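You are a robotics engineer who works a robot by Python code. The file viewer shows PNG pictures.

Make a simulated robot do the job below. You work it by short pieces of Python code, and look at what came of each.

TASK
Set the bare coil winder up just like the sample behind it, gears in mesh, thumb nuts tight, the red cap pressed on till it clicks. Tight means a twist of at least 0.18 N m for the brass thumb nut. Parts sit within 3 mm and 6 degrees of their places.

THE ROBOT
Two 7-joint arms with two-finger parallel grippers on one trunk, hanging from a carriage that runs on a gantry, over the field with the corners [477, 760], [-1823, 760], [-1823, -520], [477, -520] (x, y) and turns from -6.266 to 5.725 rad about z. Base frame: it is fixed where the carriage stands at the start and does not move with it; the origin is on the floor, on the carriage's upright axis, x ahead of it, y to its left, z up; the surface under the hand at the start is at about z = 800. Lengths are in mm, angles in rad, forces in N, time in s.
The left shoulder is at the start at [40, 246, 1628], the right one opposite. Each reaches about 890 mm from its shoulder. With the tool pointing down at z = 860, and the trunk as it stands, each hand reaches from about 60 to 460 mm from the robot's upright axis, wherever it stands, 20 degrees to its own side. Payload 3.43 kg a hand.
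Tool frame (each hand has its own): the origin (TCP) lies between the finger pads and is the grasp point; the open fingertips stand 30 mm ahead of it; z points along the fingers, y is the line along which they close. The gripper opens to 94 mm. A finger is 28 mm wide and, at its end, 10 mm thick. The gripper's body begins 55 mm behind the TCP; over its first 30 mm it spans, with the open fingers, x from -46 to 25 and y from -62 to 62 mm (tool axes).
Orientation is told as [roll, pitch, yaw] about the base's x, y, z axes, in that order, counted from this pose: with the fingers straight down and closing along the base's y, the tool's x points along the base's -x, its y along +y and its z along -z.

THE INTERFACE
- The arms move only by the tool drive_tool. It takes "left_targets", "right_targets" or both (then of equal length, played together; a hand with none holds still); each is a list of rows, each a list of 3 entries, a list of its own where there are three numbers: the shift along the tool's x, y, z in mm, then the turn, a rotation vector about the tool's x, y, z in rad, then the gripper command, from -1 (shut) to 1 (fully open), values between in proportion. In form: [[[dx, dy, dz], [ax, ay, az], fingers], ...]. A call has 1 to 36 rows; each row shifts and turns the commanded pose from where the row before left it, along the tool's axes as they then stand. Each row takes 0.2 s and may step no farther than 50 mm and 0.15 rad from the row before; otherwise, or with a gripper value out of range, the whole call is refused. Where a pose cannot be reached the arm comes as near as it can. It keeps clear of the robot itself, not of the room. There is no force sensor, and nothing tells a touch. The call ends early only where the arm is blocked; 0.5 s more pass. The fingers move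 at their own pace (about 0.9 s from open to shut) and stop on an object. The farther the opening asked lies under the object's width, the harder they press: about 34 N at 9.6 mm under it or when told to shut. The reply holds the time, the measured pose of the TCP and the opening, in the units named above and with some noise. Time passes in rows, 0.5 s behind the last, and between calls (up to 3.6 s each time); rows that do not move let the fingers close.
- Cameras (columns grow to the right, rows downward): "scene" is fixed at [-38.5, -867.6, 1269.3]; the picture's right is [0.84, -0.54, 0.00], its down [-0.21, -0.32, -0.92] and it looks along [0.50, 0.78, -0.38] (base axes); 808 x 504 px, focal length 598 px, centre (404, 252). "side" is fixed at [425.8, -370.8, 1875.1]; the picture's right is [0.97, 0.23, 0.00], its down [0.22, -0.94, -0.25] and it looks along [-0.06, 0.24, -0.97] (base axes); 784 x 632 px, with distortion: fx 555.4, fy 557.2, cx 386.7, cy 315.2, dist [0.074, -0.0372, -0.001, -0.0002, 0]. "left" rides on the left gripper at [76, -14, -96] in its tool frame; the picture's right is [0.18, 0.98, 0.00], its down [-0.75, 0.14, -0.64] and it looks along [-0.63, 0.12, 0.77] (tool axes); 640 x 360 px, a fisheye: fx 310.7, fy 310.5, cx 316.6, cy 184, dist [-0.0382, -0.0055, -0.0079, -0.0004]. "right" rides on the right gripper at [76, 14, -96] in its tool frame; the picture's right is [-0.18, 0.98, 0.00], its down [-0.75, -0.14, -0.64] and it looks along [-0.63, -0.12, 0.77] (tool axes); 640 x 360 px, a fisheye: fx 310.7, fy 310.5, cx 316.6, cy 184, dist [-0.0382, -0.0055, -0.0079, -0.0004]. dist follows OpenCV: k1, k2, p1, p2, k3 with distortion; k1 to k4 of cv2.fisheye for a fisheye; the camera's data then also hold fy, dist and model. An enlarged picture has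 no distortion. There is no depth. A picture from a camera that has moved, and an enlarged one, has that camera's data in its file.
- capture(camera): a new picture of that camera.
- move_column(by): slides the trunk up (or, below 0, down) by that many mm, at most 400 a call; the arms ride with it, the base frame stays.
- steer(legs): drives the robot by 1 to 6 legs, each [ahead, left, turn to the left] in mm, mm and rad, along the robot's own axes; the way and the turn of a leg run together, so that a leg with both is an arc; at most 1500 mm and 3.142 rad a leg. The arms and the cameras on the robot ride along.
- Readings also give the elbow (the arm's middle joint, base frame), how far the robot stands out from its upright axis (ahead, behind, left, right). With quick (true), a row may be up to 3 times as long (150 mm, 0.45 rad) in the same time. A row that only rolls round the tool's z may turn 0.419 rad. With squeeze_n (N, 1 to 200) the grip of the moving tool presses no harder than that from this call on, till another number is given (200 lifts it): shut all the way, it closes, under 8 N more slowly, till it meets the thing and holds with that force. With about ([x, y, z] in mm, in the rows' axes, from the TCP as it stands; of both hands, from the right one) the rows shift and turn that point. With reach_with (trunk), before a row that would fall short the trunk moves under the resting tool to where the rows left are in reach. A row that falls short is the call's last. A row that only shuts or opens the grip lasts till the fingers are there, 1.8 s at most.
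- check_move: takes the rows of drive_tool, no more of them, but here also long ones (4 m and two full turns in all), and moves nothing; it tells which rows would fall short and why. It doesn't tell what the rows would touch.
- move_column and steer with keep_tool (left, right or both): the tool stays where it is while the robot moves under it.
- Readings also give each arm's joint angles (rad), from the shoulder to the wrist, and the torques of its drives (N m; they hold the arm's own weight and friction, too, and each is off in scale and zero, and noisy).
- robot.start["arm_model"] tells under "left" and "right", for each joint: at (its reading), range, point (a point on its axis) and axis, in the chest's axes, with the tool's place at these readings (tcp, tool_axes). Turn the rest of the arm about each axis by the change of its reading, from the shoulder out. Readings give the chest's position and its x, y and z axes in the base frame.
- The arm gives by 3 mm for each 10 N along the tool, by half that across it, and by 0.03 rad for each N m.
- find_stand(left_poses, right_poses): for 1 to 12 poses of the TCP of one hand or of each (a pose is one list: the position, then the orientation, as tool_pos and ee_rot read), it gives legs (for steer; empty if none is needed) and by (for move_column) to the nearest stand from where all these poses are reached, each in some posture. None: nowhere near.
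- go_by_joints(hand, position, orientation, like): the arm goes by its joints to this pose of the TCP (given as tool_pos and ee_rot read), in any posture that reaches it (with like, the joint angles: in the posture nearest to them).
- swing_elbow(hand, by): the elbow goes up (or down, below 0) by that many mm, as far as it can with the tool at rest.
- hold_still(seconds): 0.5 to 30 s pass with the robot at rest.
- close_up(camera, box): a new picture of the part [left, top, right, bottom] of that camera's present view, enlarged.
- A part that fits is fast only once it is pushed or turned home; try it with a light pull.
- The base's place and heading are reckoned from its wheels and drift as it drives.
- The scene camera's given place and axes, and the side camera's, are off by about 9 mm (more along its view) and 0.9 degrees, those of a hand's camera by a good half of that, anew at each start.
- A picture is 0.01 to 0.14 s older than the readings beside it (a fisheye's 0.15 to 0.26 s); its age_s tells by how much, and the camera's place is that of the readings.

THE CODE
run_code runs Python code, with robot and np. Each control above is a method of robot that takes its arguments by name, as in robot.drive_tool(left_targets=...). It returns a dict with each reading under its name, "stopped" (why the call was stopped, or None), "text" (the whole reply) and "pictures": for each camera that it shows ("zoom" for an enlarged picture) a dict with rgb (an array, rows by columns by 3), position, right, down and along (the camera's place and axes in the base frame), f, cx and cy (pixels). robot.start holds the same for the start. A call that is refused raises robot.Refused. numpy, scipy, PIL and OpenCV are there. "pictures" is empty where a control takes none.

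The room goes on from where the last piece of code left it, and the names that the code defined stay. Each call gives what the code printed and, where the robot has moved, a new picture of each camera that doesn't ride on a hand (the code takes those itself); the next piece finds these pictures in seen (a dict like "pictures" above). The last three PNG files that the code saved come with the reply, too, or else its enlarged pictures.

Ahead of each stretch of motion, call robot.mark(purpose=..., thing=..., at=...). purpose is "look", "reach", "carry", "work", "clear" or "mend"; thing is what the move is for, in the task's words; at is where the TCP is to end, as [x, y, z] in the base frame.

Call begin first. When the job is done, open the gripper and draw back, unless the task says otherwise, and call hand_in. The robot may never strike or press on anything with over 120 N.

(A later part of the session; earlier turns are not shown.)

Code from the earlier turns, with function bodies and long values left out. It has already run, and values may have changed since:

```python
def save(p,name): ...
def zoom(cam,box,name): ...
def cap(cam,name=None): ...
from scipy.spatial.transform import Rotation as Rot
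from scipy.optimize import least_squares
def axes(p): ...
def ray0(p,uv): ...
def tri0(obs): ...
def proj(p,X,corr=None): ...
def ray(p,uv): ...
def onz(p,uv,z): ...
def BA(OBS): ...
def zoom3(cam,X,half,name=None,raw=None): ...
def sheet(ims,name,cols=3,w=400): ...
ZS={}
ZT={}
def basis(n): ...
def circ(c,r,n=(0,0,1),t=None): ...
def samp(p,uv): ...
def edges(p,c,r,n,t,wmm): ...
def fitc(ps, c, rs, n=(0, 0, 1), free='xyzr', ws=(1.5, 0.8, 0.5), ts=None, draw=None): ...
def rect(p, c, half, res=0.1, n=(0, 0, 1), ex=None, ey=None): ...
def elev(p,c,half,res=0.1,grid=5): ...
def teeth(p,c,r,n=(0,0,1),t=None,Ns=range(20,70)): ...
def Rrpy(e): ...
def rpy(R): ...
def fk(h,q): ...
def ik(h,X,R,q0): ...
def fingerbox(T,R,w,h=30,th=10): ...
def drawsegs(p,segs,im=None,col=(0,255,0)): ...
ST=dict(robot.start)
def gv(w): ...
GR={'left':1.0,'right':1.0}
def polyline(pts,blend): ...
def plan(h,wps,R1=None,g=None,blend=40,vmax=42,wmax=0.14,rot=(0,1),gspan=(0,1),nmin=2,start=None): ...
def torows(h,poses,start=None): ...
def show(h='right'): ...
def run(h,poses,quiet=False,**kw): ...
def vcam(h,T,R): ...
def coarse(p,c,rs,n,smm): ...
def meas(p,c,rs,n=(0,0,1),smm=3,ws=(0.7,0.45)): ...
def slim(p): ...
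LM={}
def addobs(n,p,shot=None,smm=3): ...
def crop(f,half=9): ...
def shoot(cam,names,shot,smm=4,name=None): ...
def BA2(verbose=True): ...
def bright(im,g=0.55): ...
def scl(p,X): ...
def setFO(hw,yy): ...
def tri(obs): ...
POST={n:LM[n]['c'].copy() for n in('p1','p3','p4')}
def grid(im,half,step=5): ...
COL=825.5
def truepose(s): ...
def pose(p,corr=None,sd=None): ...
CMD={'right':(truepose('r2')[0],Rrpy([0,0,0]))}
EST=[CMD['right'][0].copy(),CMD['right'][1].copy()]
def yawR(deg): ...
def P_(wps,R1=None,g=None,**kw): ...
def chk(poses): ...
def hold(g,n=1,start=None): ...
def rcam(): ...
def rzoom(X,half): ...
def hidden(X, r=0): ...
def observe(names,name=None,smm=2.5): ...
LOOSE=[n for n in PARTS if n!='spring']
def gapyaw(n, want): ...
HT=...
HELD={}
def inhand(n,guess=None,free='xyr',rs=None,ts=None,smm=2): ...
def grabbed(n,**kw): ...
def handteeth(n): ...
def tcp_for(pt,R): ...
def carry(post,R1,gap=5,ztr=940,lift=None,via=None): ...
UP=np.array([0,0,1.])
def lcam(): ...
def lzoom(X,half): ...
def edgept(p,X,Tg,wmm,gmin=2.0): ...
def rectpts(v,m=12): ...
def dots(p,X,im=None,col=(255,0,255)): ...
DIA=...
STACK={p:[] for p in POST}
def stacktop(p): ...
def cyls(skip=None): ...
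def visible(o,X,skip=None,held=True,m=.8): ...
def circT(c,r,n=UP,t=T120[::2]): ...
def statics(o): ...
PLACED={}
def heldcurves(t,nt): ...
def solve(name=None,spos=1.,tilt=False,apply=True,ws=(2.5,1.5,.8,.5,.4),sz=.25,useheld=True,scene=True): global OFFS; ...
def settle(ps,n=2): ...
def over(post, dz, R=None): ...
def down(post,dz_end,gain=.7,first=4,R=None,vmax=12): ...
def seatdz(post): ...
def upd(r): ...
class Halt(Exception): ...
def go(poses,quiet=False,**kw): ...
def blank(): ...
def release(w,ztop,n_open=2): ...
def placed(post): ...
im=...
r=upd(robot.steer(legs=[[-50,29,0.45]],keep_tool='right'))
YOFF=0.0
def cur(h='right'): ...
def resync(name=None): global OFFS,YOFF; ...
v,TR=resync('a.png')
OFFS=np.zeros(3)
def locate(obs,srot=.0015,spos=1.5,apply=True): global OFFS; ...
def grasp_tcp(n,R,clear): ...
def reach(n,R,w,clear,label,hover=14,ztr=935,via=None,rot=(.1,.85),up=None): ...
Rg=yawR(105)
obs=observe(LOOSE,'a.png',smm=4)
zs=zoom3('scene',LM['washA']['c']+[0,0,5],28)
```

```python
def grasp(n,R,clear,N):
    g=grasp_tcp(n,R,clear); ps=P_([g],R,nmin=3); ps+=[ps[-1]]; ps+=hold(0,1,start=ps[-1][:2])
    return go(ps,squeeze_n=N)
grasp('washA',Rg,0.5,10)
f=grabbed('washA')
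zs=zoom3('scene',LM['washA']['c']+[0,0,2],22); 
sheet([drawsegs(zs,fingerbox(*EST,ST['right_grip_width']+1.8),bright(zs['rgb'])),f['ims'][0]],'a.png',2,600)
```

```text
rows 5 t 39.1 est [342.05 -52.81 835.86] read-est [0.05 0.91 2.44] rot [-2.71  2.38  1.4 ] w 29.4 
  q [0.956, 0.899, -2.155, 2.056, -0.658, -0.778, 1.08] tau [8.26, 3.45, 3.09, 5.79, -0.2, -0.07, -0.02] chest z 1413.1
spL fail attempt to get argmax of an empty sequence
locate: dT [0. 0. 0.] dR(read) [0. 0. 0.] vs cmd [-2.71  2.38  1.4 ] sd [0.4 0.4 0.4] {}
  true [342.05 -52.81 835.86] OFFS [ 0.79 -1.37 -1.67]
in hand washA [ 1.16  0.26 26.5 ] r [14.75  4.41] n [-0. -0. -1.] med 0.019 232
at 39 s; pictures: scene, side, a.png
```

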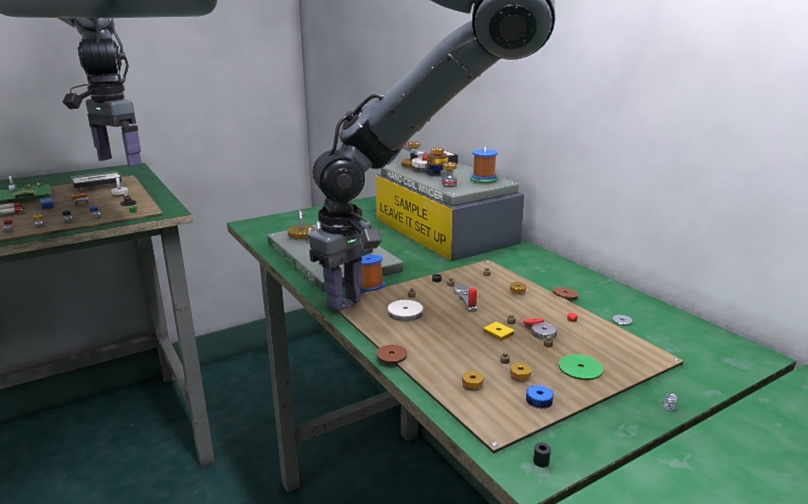

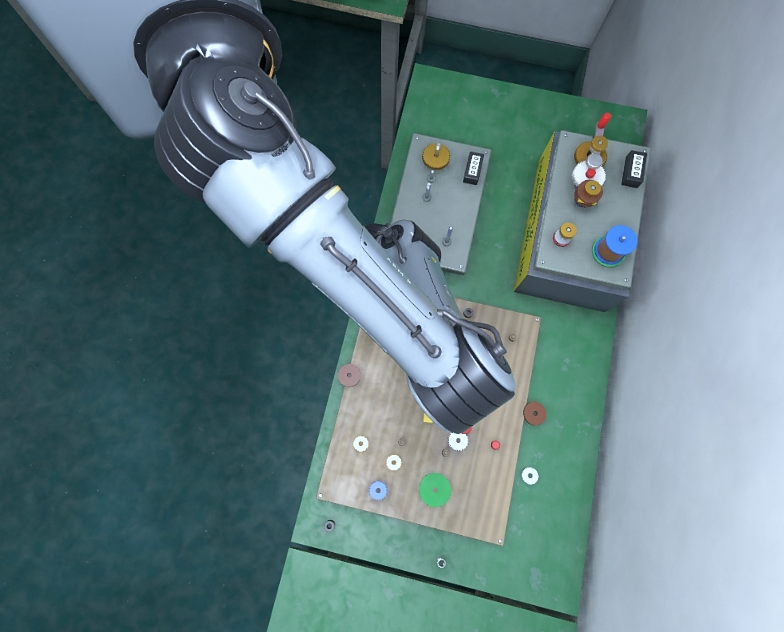

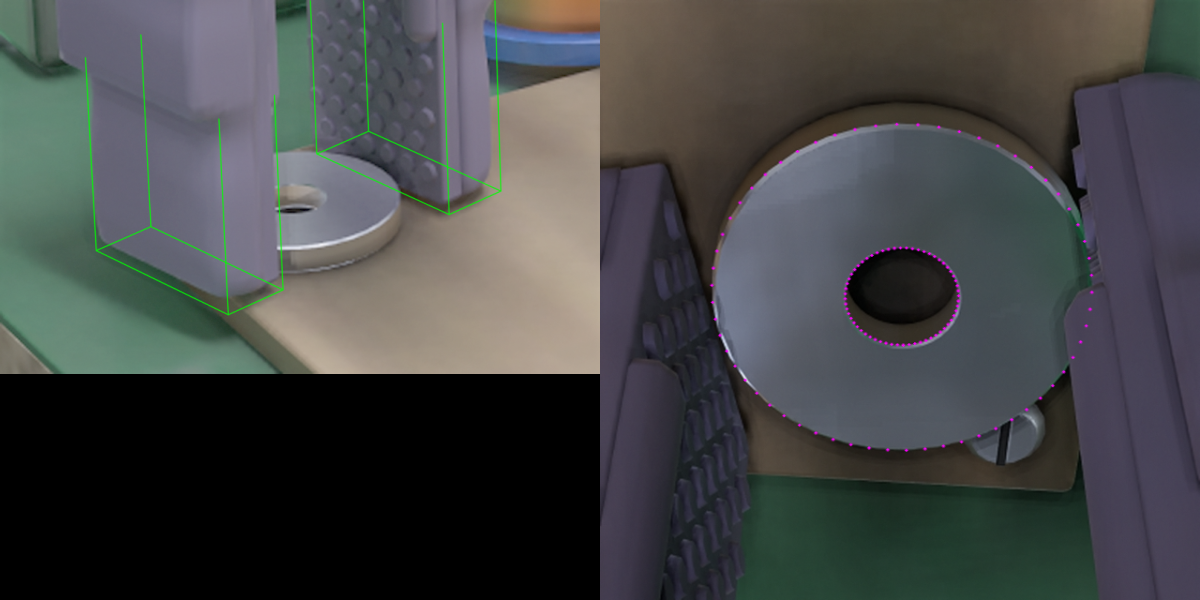

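```python
HELD['t']=np.array([0.4,0.1,27.6]); HELD['post']='p4'
def carry(post,R1,label,gap=4,ztr=935,lift=915,via=None,rot=(.1,.85)):
    X=EST[0]; HELD['post']=post; tgt=over(post,gap,R1); zt=max(ztr,tgt[2]+22)
    robot.mark(purpose='carry',thing=label,at=over(post,seatdz(post),R1).tolist())
    return settle(P_([[X[0],X[1],lift]]+(via or [])+[[tgt[0],tgt[1],zt],tgt],R1,rot=rot,blend=45))
go(carry('p4',yawR(90),'steel washer to the tension post',ztr=925,lift=905))
d=solve('a.png',spos=2,sz=.8,tilt=True)
```

```text
rows 11 t 41.4 est [369.11  79.24 902.08] read-est [-1.41  3.06  2.62] rot [ 1.    3.   -0.79] w 28.8 
  q [1.1, 0.571, -1.929, 2.037, -1.175, -0.621, 1.866] tau [13.28, 1.07, 5.7, 5.04, -0.04, -0.03, -0.11] chest z 1411.2
   right r [14.76  4.46] med 0.042 203; tilt [-0.02 -0.01  1.  ];   scene r [15.01  4.37] med 0.081 161;
solve dT [-2.43  1.55  1.09] sd [0.11 0.14 0.45] rot vs cmd mrad [ 0.98  3.11 -0.5 ] {'shaftp3': (17, 19, 0.3), 'shaftp4': (12, 12, 0.12), 'shaftp5': (21, 24, 0.12)} [-0.03 -0.   -0.02  0.  ]
  in hand [ 0.67  0.18 27.4 ] bottom - tip of p4 [-2.61  1.31  5.29]
at 41 s; pictures: scene, side, a.png
```

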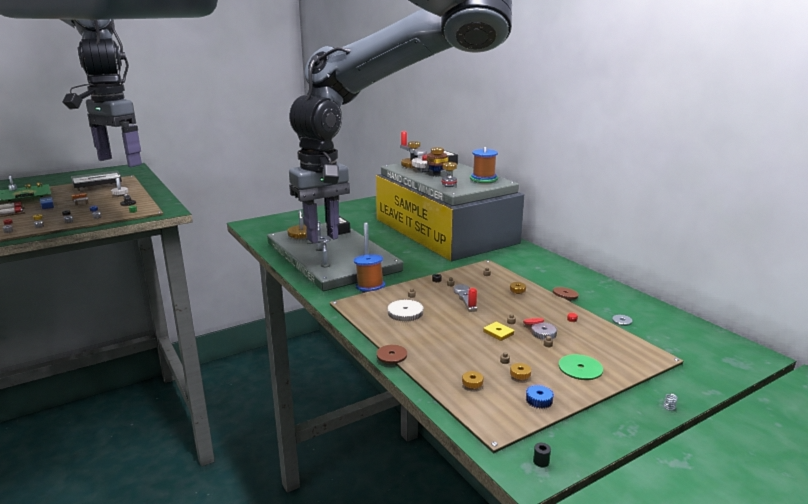

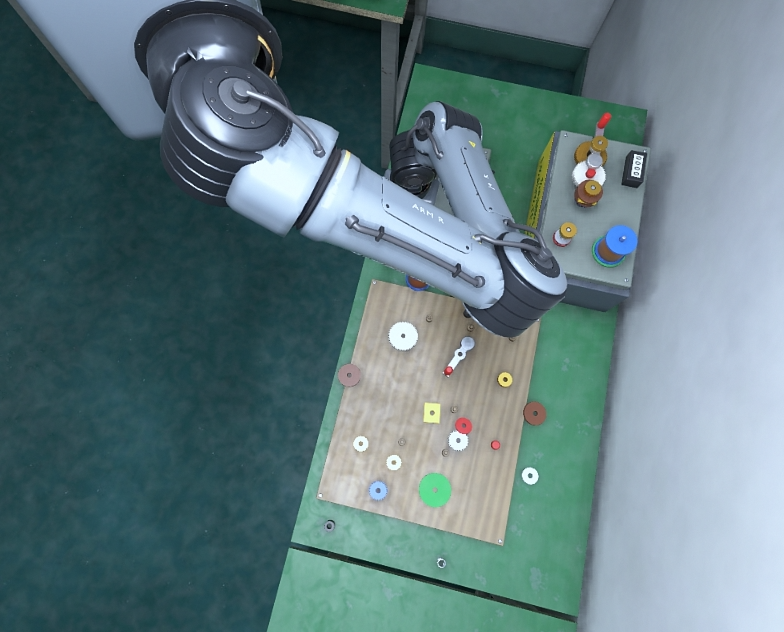

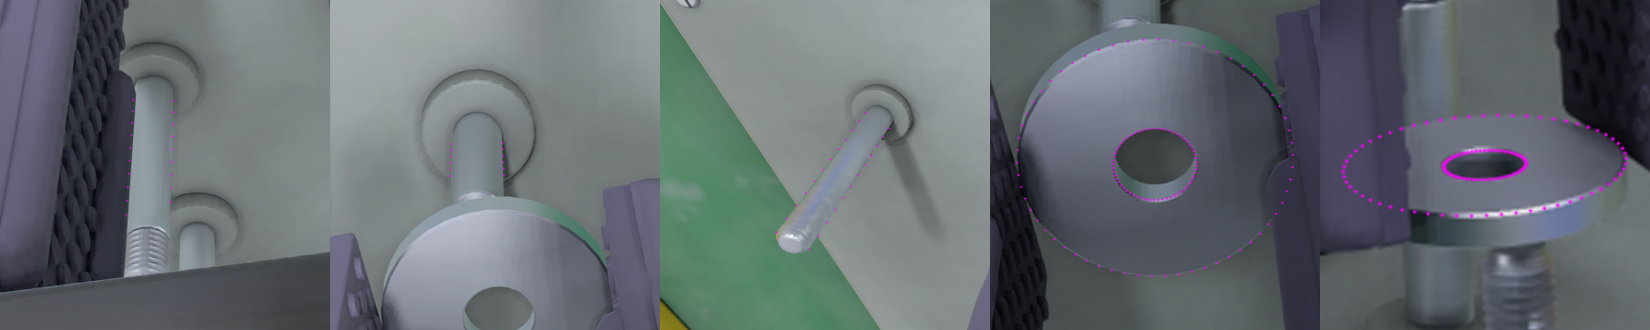

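```python
_statics=statics
def statics(o):
    G=_statics(o)
    for p,c in POST.items():
        d=(o-c)[:2]; a0=np.arctan2(d[1],d[0])
        if not STACK[p]:
            A=circT([c[0],c[1],COL],3.97,t=a0+np.radians(np.linspace(-65,65,14))); B=circT([c[0],c[1],COL-3.9],9.0,t=a0+np.radians(np.linspace(-50,50,14)))
            G['foot'+p]=(A[0],A[1],p)
    return G
d=solve('a.png',spos=1,sz=.8)
go(settle(P_([over('p4',1.0)],nmin=3)))
d=solve('b.png',spos=1.5,sz=.3)
```

```text
right r [14.74  4.46] med 0.043 204;   scene r [15.1   4.48] med 0.053 185;
solve dT [0.15 0.37 0.68] sd [0.09 0.11 0.19] rot vs cmd mrad [ 1.15  3.04 -0.26] {'shaftp3': (19, 21, 0.31), 'shaftp4': (15, 15, 0.12), 'shaftp5': (22, 24, 0.26), 'footp3': (14, 14, 0.06), 'footp4': (14, 14, 0.07), 'footp5': (14, 14, 0.15)} [-0.04 -0.04 -0.05 -0.03]
  in hand [ 0.11  0.09 28.37] bottom - tip of p4 [-2.36  2.25  5.  ]
rows 5 t 42.5 est [369.2   78.91 899.85] read-est [ 0.9  -0.41  0.55] rot [ 3.    3.   -0.79] w 28.8 
  q [1.105, 0.578, -1.95, 2.026, -1.143, -0.62, 1.841] tau [13.24, 1.1, 5.82, 4.92, -0.18, 0.07, -0.06] chest z 1410.8
   right r [14.84  4.47] med 0.026 203;   scene r [15.08  4.47] med 0.079 183;
solve dT [ 0.81 -1.22 -0.52] sd [0.09 0.1  0.16] rot vs cmd mrad [ 2.54  2.01 -0.98] {'shaftp3': (16, 18, 0.12), 'shaftp4': (10, 10, 0.11), 'shaftp5': (22, 24, 0.18), 'footp3': (14, 14, 0.05), 'footp4': (14, 14, 0.07), 'footp5': (14, 14, 0.32)} [ 0.11  0.04  0.13 -0.  ]
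  in hand [-0.07  0.22 28.51] bottom - tip of p4 [ 0.71 -1.    0.33]
at 43 s; pictures: scene, side, a.png, b.png
```

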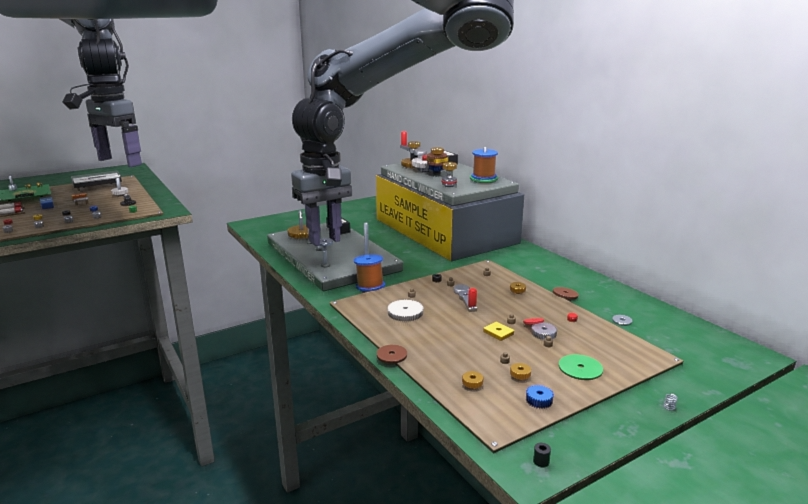

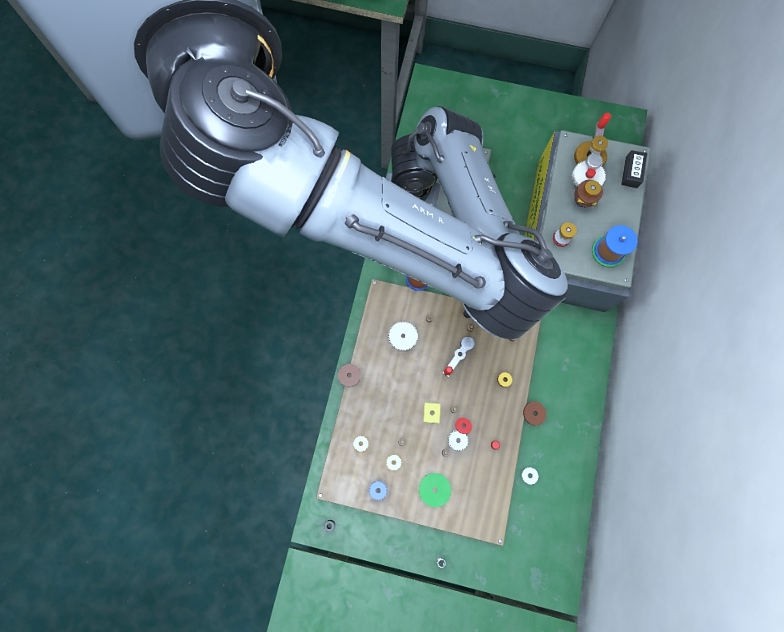

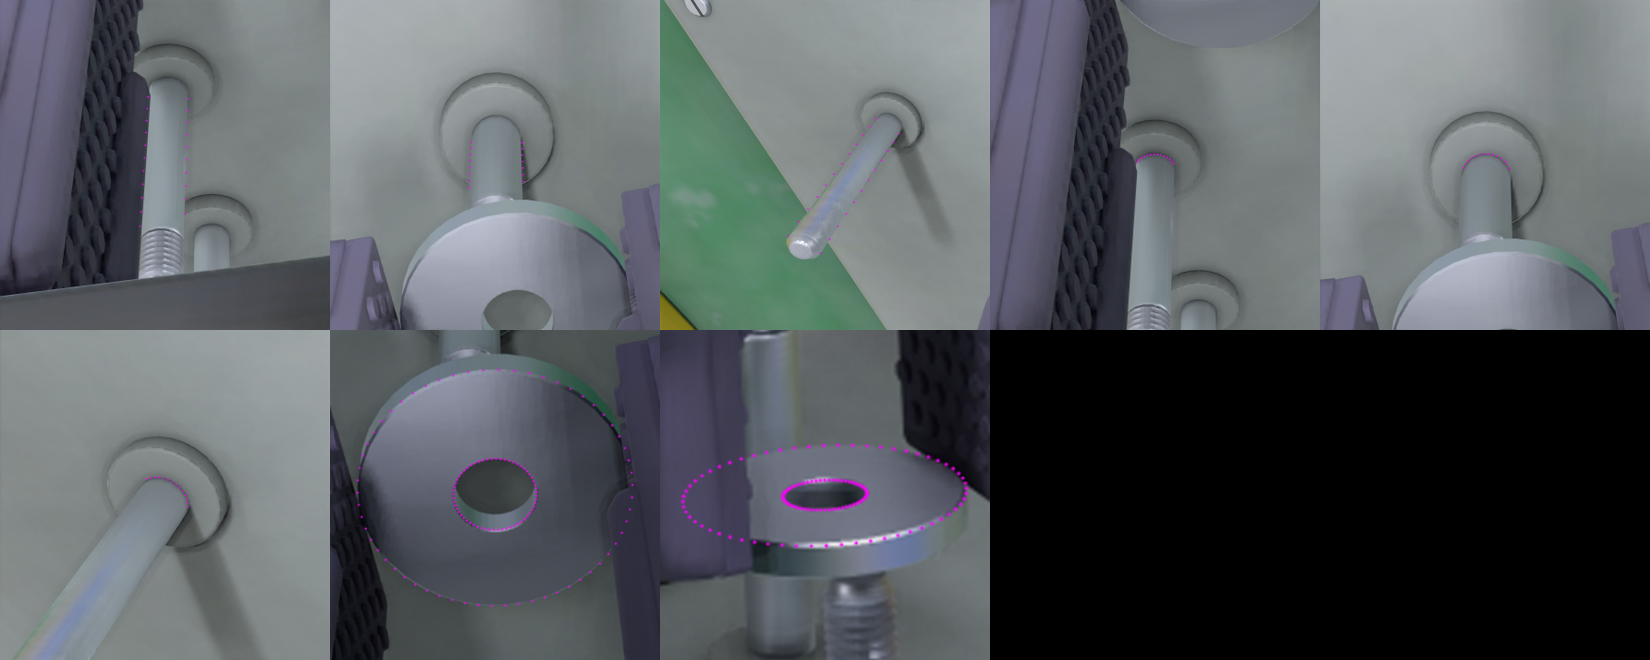

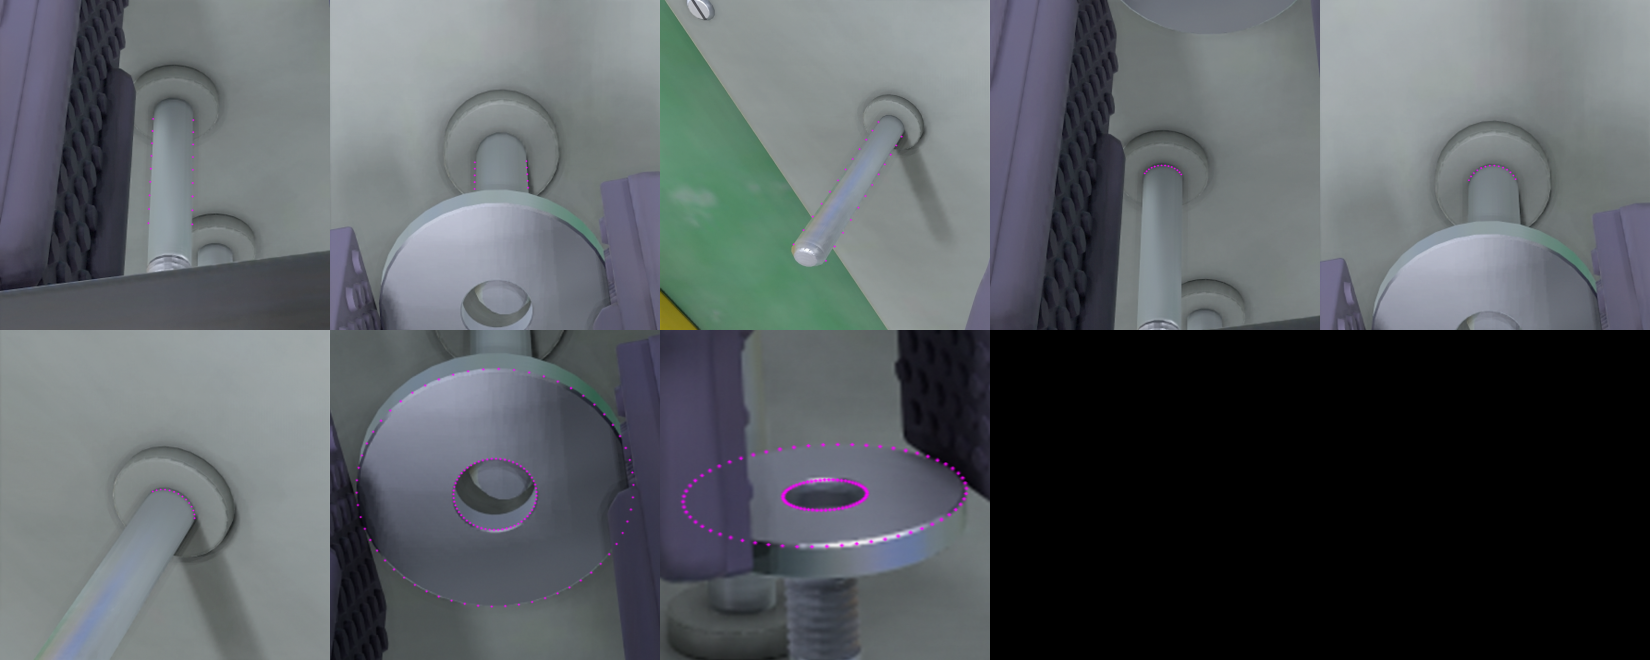

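```python
def down(post,dz_end,gain=.7,first=4,R=None,vmax=14):
    a=over(post,0); cur_=EST[0]; xy=cur_[:2]+gain*(a[:2]-cur_[:2]); R1=CMD['right'][1] if R is None else R
    z0=cur_[2]; zs_=[min(z0,a[2]+.6)] if z0>a[2]+1.5 or np.linalg.norm(xy-cur_[:2])>.4 else []
    zs_+=[z for z in(a[2]-1.3,a[2]-first) if z<z0-.5 and z>a[2]+dz_end+1]
    ps=[(np.r_[xy,z]-OFFS,R1,GR['right']) for z in zs_]
    st=(ps[-1][0],R1) if ps else CMD['right']
    return ps+P_([np.r_[xy,a[2]+dz_end]],R1,start=st,vmax=vmax)
def seatview(post,extra=None,half=None):
    names=STACK[post]+([HELD['name']] if HELD else []); n=names[-1]; zt=COL+sum(HT[k] for k in names); xy=POST[post][:2]
    zs=zoom3('scene',[*xy,zt-HT[n]/2],half or max(20,DIA[n]*.55,HT[n]*.8)); t=np.radians(np.arange(0,360,5)); near=np.radians(np.arange(170,330,5))
    return dots(zs,np.vstack([circ([*xy,zt],DIA[n]/2,t=t),circ([*xy,zt-HT[n]],DIA[n]/2,t=near)]),bright(zs['rgb'],.7))
go(settle(down('p4',seatdz('p4')),1))
sheet([seatview('p4')],'a.png',1,700)
```

```text
rows 9 t 44.4 est [369.51  78.39 858.01] read-est [0.79 1.51 0.39] rot [1.   3.   0.21] w 28.8 
  q [1.031, 0.557, -1.972, 1.904, -1.03, -0.644, 1.714] tau [13.2, 0.63, 5.49, 5.12, -0.04, -0.04, -0.08] chest z 1410.8
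at 44 s; pictures: scene, side, a.png
```

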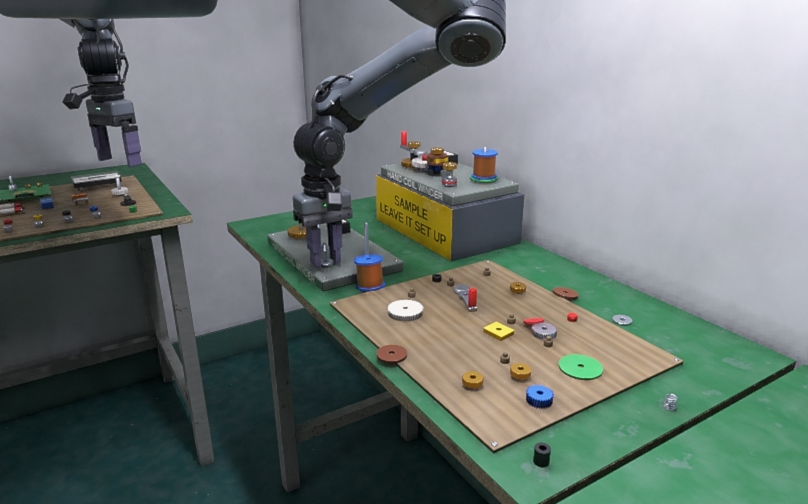

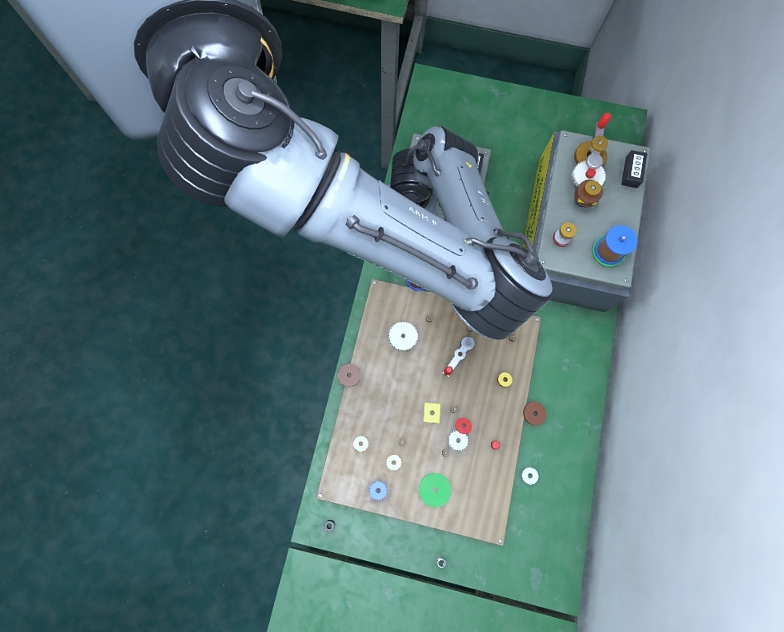

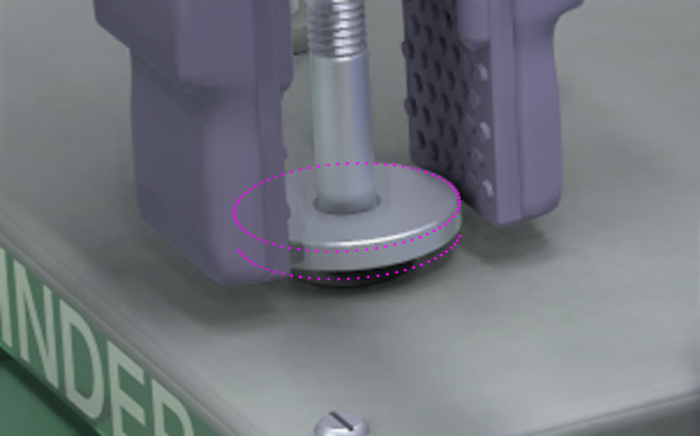

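```python
def tiltR(n,yaw):
    n=np.array(n,float); n/=np.linalg.norm(n); ax=np.cross(UP,n); return Rot.from_rotvec(ax/np.linalg.norm(ax)*np.arccos(n[2])).as_matrix()@yawR(yaw)
def grasp_tcp(n,R,clear,xoff=0):
    l=LM[n]; return l['c']-l['n']*(HT[n]-clear)-R@np.array([-xoff,0,30.])
def letgo(w,label,post):
    robot.mark(purpose='clear',thing=label,at=[EST[0][0],EST[0][1],925]); go(hold(w,1),quiet=True); placed(post)
def reach(n,R,w,clear,label,hover=14,ztr=905,via=None,rot=(.15,.85),up=935,xoff=0,ax=None):
    g=grasp_tcp(n,R,clear,xoff); ax=UP if ax is None else np.array(ax); X=EST[0]
    wp=([[X[0],X[1],up]] if up else [])+(via or [])+[g+ax*(ztr-g[2])/ax[2],g+ax*hover]
    robot.mark(purpose='reach',thing=label,at=g.tolist())
    return settle(P_(wp,R,w,rot=rot,blend=40,gspan=(.3,.7)))
def grasp(n,R,clear,N,xoff=0):
    g=grasp_tcp(n,R,clear,xoff); ps=P_([g],R,nmin=3); ps+=[ps[-1]]; ps+=hold(0,1,start=ps[-1][:2])
    return go(ps,squeeze_n=N)
# refit the leaning parts in the final calibration
for n in('red','brownB','spool','brownA'):
    f=fitc([ZS[n],ZT[n]],LM[n]['c'],LM[n]['r'],LM[n]['n'],'xyzrn',ws=(.8,.5)); print(n,f['c']-LM[n]['c'],np.round(f['n'],3),f['r']); LM[n]['n']=f['n']; LM[n]['r']=list(f['r'])
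nr_=LM['red']['n']; yr=np.degrees(np.arctan2(nr_[1],nr_[0])); Rg=tiltR(nr_,yr); print(yr,Rg)
letgo(40,'steel washer','p4')
ps=reach('red',Rg,41,0.2,'red felt washer',hover=20,xoff=6.5,up=940,ztr=915)
r=robot.check_move(right_targets=torows('right',ps,CMD['right'])); print(r['text'])
if 'every row' in r['text']:
    go(ps); obs=observe(LOOSE,'a.png',smm=4); v=locate(obs,spos=3)
    zs=zoom3('scene',LM['red']['c']+[0,0,10],32); zr=rzoom(LM['red']['c'],45); sg=fingerbox(*EST,ST['right_grip_width']+1.8); sg2=fingerbox(grasp_tcp('red',Rg,.2,6.5),Rg,41+1.8)
    sheet([drawsegs(zs,sg,bright(zs['rgb'])),drawsegs(zr,sg2,bright(zr['rgb']))],'b.png',2,600)
```

```text
red [ 0.03 -0.01  0.  ] [0.09 0.35 0.93] [15.92  4.51]
brownB [ 0.01 -0.01 -0.02] [ 0.15 -0.    0.99] [21.85  4.54]
spool [ 0.02 -0.04  0.04] [-0.    0.12  0.99] [25.89  4.59]
brownA [ 0.    0.01 -0.08] [-0.01 -0.01  1.  ] [21.66  4.66]
75.58641764698235 [[-0.23 -0.97 -0.09]
 [-0.9   0.25 -0.35]
 [ 0.36  0.   -0.93]]
every row is in reach
rows 18 t 48.9 est [ 561.25 -270.1   862.09] read-est [-0.05  0.4   1.41] rot [ 1.26  7.39 -1.09] w 40.7 
  q [1.145, 1.155, -2.037, 1.531, -1.044, -0.298, 1.138] tau [11.74, 6.15, 4.67, 0.63, -0.75, -0.17, -0.07] chest z 1411.6
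locate: dT [0.66 0.78 0.66] dR(read) [-0.62 -2.43 -1.23] vs cmd [ 0.64  4.96 -2.33] sd [0.07 0.07 0.06] {'steel': 0.02, 'white': 0.01, 'yellow': 0.04, 'washB': 0.02, 'red': 0.06}
  true [ 561.91 -269.32  862.74] OFFS [-0.01  0.12  0.23]
at 49 s; pictures: scene, side, a.png, b.png
```

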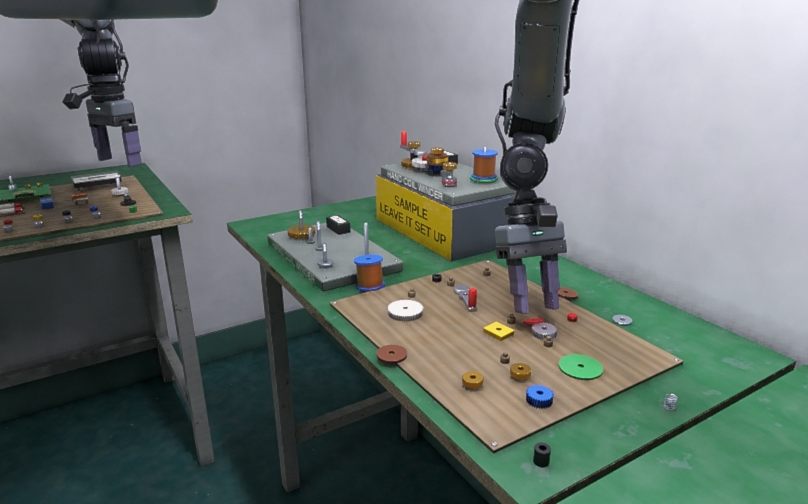

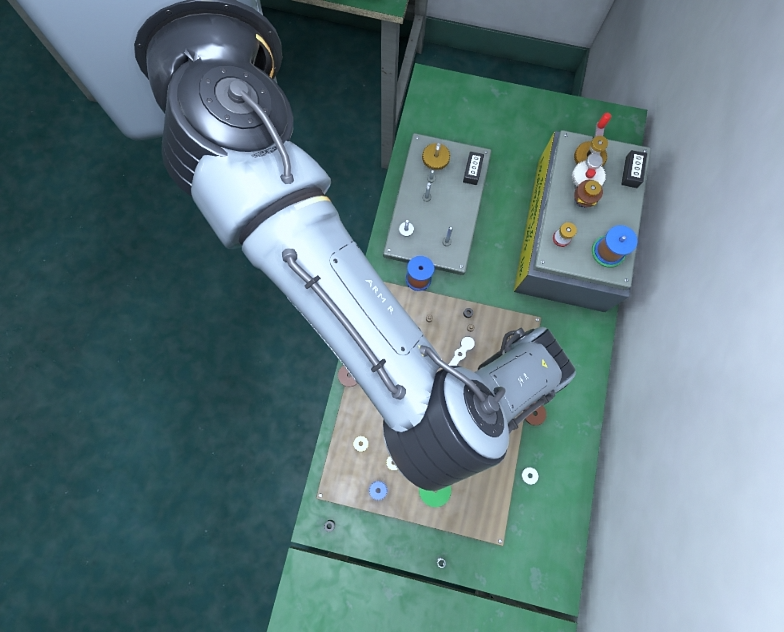

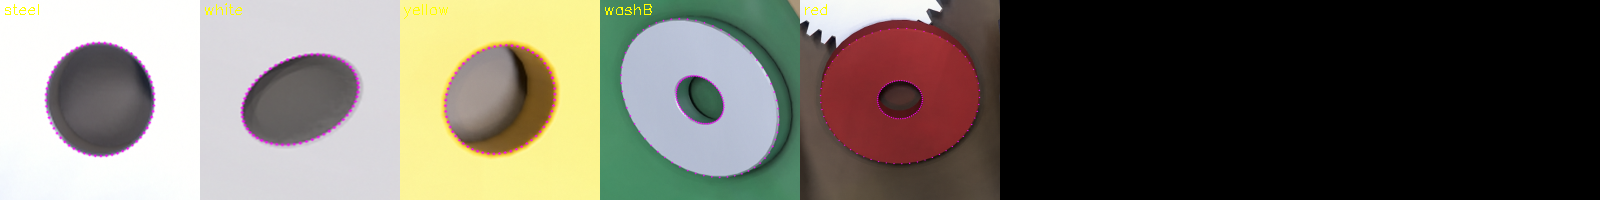

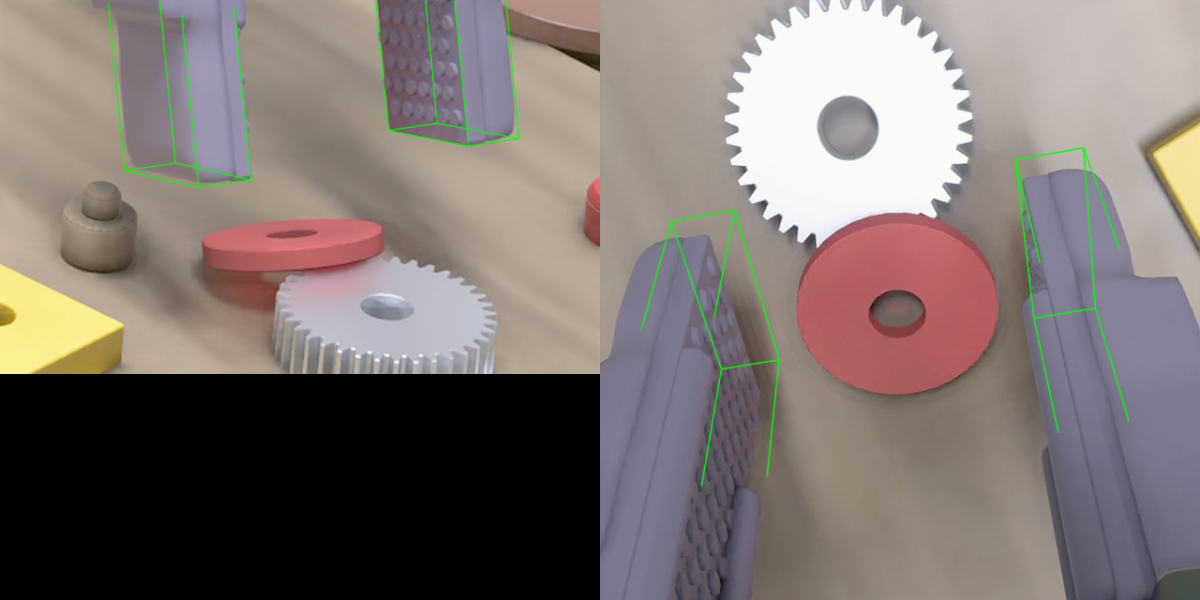

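```python
grasp('red',Rg,-0.2,10,xoff=6.5)
f=grabbed('red')
zs=zoom3('scene',LM['red']['c']+[0,0,2],22); 
sheet([drawsegs(zs,fingerbox(*EST,ST['right_grip_width']+1.8),bright(zs['rgb'])),f['ims'][0]],'a.png',2,500)
```

```text
rows 5 t 51.3 est [ 561.21 -270.24  841.71] read-est [ 0.19  0.14 -0.81] rot [ 1.54  4.43 -1.02] w 31.3 
  q [1.11, 1.103, -2.068, 1.459, -0.979, -0.278, 1.129] tau [11.18, 5.89, 4.21, 0.3, -0.82, -0.13, -0.08] chest z 1412.4
locate: dT [ 1.06 -0.33 -0.64] dR(read) [-0.15 -1.36 -0.21] vs cmd [ 1.39  3.06 -1.22] sd [0.06 0.05 0.06] {'steel': 0.01, 'white': 0.01, 'cap': 0.12, 'yellow': 0.04, 'washB': 0.04}
  true [ 562.27 -270.57  841.08] OFFS [ 1.05 -0.21 -0.4 ]
in hand red [-6.85  0.1  25.2 ] r [15.96  4.52] n [-0.  0. -1.] med 0.034 222
at 51 s; pictures: scene, side, a.png
```

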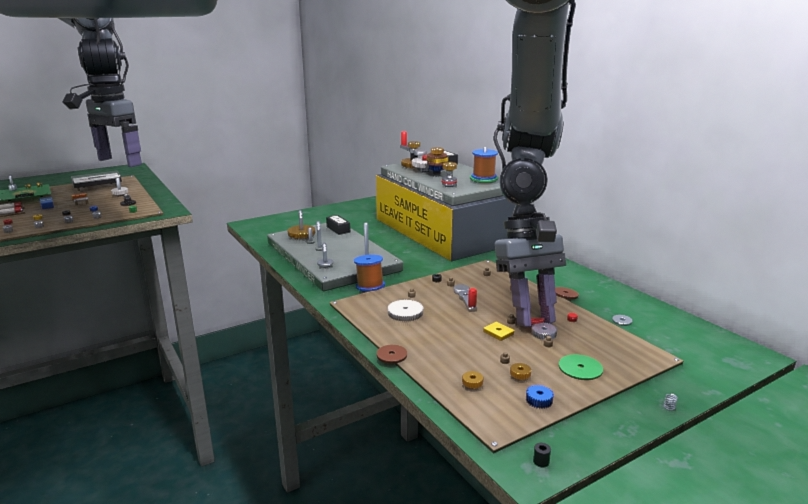

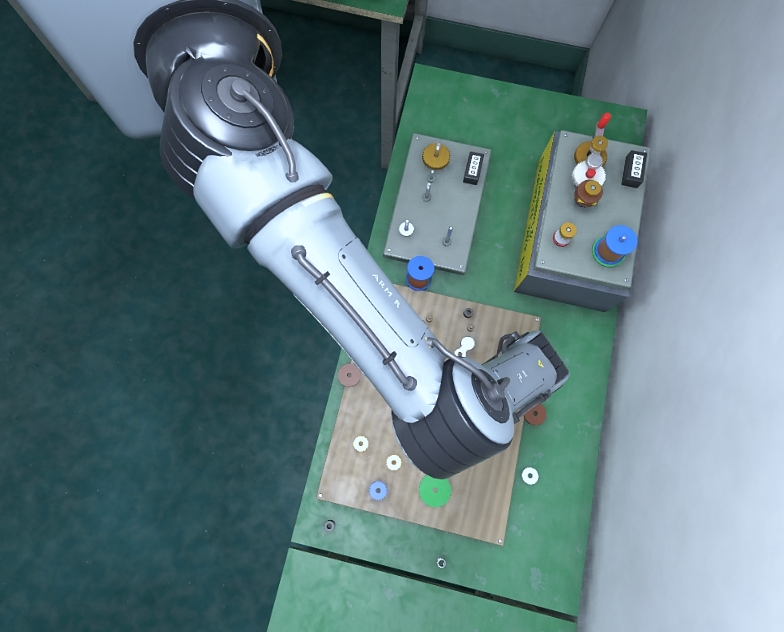

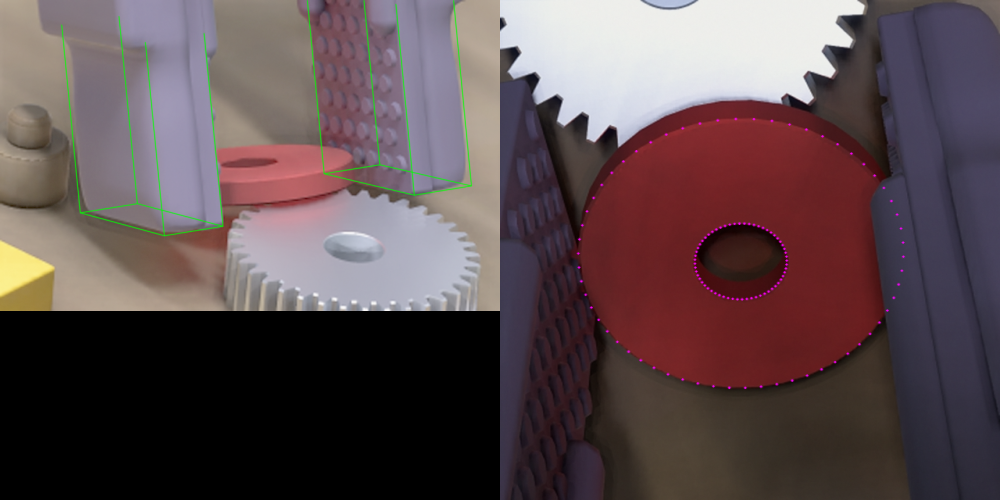

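```python
def register(post,r,name=None,side=True):
    n=STACK[post][-1]; c0=np.r_[POST[post][:2],stacktop(post)]; ps_=[zoom3('scene',c0,max(20,r+5))]+([zoom3('side',c0,max(30,r+8))] if side else [])
    f=fitc(ps_,c0,[r],UP,'xyzr' if side else 'xyr',ws=(1.2,.7,.45)); print('register',n,f['c']-c0,f['r'],round(f['med'],3),f['N'])
    PLACED[n].update(c=f['c'],edge=circT(f['c'],f['r'][0]))
    if name: sheet(f['ims'],name,2,400)
    return f
register('p4',14.8)
def carry(post,R1,label,gap=6,ztr=935,lift=915,via=None,rot=(.1,.8)):
    X=EST[0]; HELD['post']=post; tgt=over(post,gap,R1); zt=max(ztr,tgt[2]+32)
    robot.mark(purpose='carry',thing=label,at=over(post,seatdz(post),R1).tolist())
    return settle(P_([[X[0],X[1],lift]]+(via or [])+[[tgt[0],tgt[1],zt],tgt],R1,rot=rot,blend=35))
def refine(post,dz=1.2,gain=.75,R=None):
    R1=CMD['right'][1] if R is None else R
    a=over(post,dz,None if R is None else R@CMD['right'][1].T@EST[1]); a[:2]=EST[0][:2]+gain*(a[:2]-EST[0][:2]); return settle(P_([a],R1,nmin=3))
go(carry('p4',yawR(90),'red felt washer to the tension post',ztr=935,lift=915))
d=solve(spos=2,sz=.4,tilt=True)
if np.linalg.norm(d[:2])<5 and d[2]>3:
    go(refine('p4')); d=solve('a.png',spos=1.5,sz=.3)
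```

```text
register washA [0.11 0.2  0.05] [14.7] 0.041 221
rows 18 t 55.0 est [369.12  71.99 901.68] read-est [ 0.68 -0.89  1.62] rot [2.  1.  3.2] w 31.3 
  q [1.114, 0.595, -1.958, 2.049, -1.14, -0.625, 1.841] tau [13.71, 1.26, 5.7, 5.07, -0.03, 0.08, -0.11] chest z 1410.8
   right r [15.96  4.5 ] med 0.023 208; tilt [0. 0. 1.];   scene r [16.11  4.49] med 0.04 179;
solve dT [ 0.03 -1.01  0.56] sd [0.09 0.12 0.16] rot vs cmd mrad [1.91 0.91 1.1 ] {'shaftp3': (15, 15, 0.16), 'shaftp4': (14, 14, 0.21), 'onp4': (44, 44, 0.27), 'shaftp5': (23, 24, 0.18), 'footp3': (14, 14, 0.02), 'footp5': (14, 14, 0.05)} [0.15 0.05 0.16 0.01]
  in hand [-7.06  0.19 25.42] bottom - tip of p4 [-0.09 -0.75  6.36]
rows 5 t 56.1 est [369.21  71.54 897.09] read-est [-0.21  0.36 -0.49] rot [4.   1.01 3.21] w 31.3 
  q [1.103, 0.592, -1.962, 2.035, -1.126, -0.63, 1.827] tau [13.32, 1.15, 5.55, 4.91, -0.1, 0.08, -0.09] chest z 1410.8
   right r [15.99  4.51] med 0.022 209;   scene r [16.03  4.42] med 0.039 166;
solve dT [-0.96  0.18 -0.47] sd [0.1  0.12 0.15] rot vs cmd mrad [3.52 1.58 2.08] {'shaftp3': (9, 12, 0.1), 'shaftp4': (8, 8, 0.12), 'onp4': (40, 40, 0.33), 'shaftp5': (22, 24, 0.17), 'footp3': (14, 14, 0.02), 'footp5': (14, 14, 0.03)} [0.01 0.02 0.01 0.05]
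  in hand [-6.8   0.09 25.14] bottom - tip of p4 [-0.91 -0.21  1.02]
at 56 s; pictures: scene, side, a.png
```

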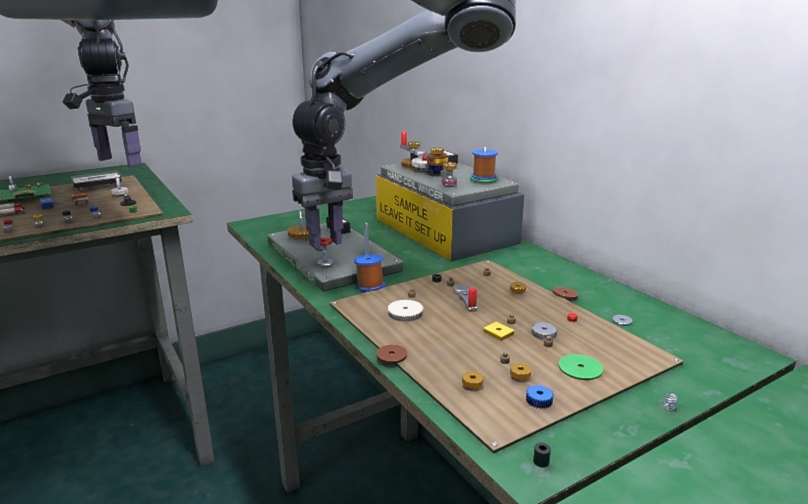

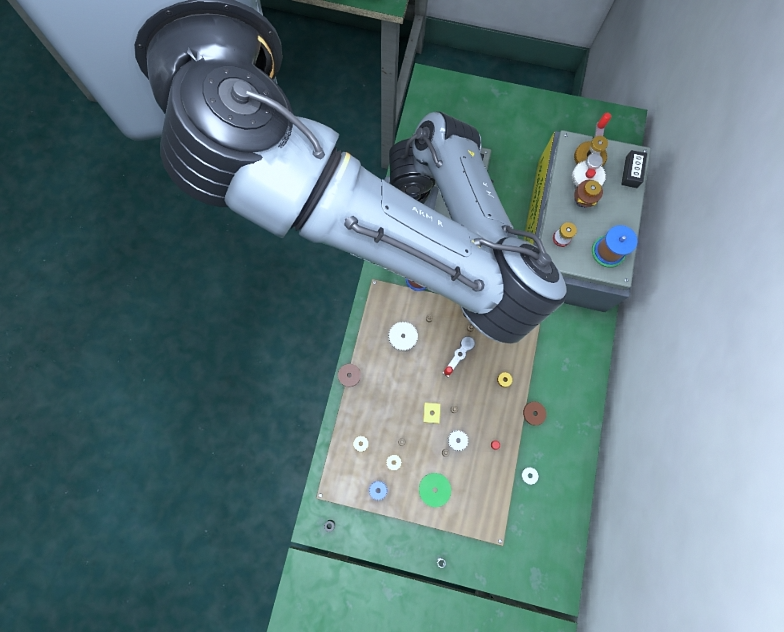

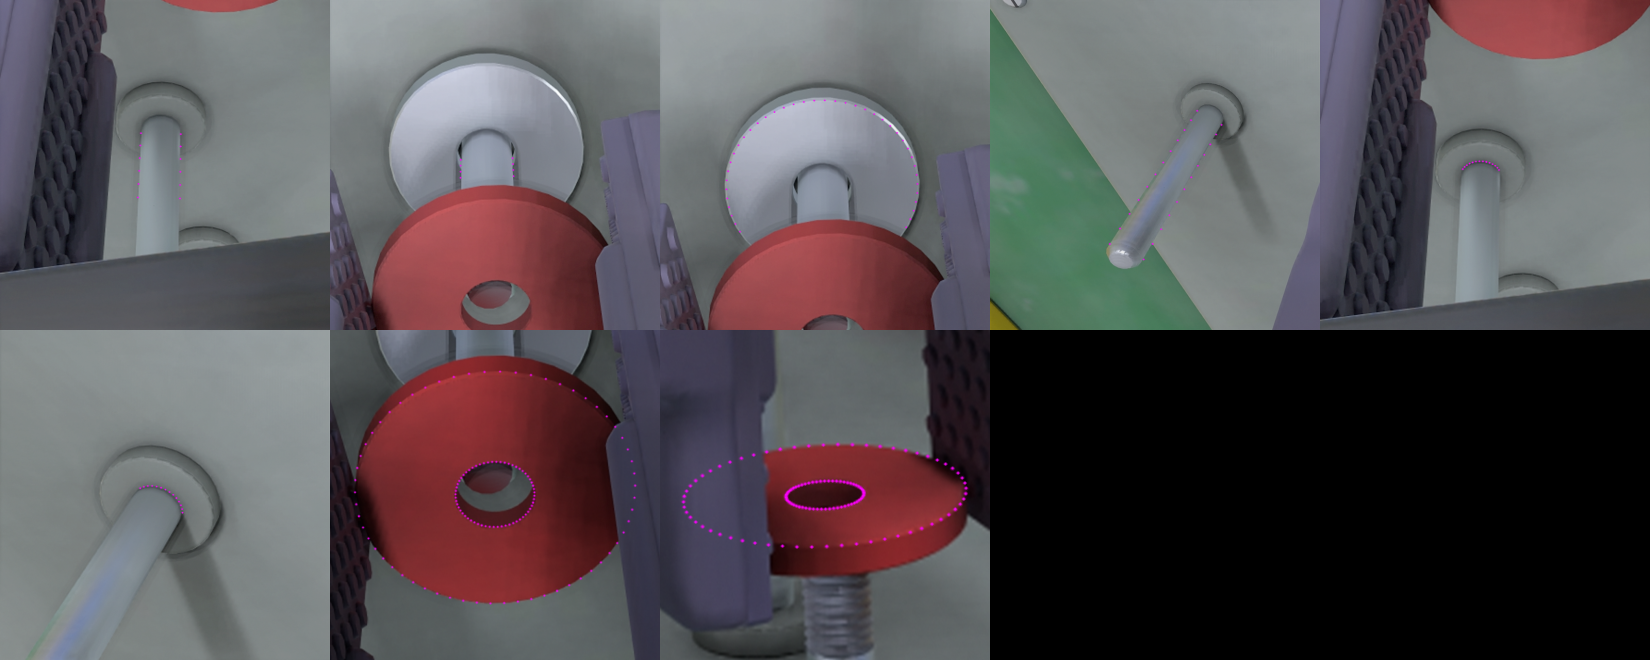

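```python
def safe(ps):
    r=robot.check_move(right_targets=torows('right',ps,CMD['right'])[:36])
    if 'every row' not in r['text']: print(r['text']); raise Halt()
    return ps
def seat(post,extra=0.,tol=2.5,**kw):
    go(settle(down(post,seatdz(post)+extra,**kw),1)); im=seatview(post); dz=cur()[0][2]-EST[0][2]
    if dz>tol: sheet([im],'a.png',1,700); print('not down',dz); raise Halt()
    return im
def hoverview(n,R,clear,xoff=0,half=30):
    zs=zoom3('scene',LM[n]['c']+[0,0,5],half); return drawsegs(zs,fingerbox(*EST,ST['right_grip_width']+1.8),bright(zs['rgb'],.7))
im1=seat('p4',0.2)
letgo(42,'red felt washer','p4')
Rg=yawR(0)
go(safe(reach('washB',Rg,42,-0.2,'second steel washer',up=940,ztr=915,hover=12)))
obs=observe(LOOSE,smm=4); v=locate(obs,spos=3)
sheet([im1,seatview('p4'),hoverview('washB',Rg,0)],'a.png',3,500)
```

```text
rows 8 t 57.8 est [368.89  71.87 858.81] read-est [0.51 0.53 0.29] rot [2.  1.  3.2] w 31.3 
  q [1.037, 0.576, -1.981, 1.925, -1.021, -0.653, 1.709] tau [12.67, 0.4, 5.41, 4.72, -0.04, 0.01, -0.11] chest z 1410.8
rows 22 t 63.1 est [ 697.85 -331.84  841.59] read-est [ 0.85  0.84 -1.49] rot [2.   1.01 6.  ] w 42.6 
  q [0.967, 1.066, -1.838, 0.833, -0.759, 0.271, 1.944] tau [13.38, 10.27, 3.94, -2.88, -0.05, -0.03, -0.03] chest z 1411.1
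locate: dT [ 1.7   1.09 -0.02] dR(read) [ 0.02 -0.01 -0.05] vs cmd [2.02 1.   5.95] sd [0.11 0.08 0.15] {'brownB': 0.0, 'washB': 0.0}
  true [ 699.55 -330.76  841.57] OFFS [ 1.82  0.05 -0.34]
at 63 s; pictures: scene, side, a.png
```

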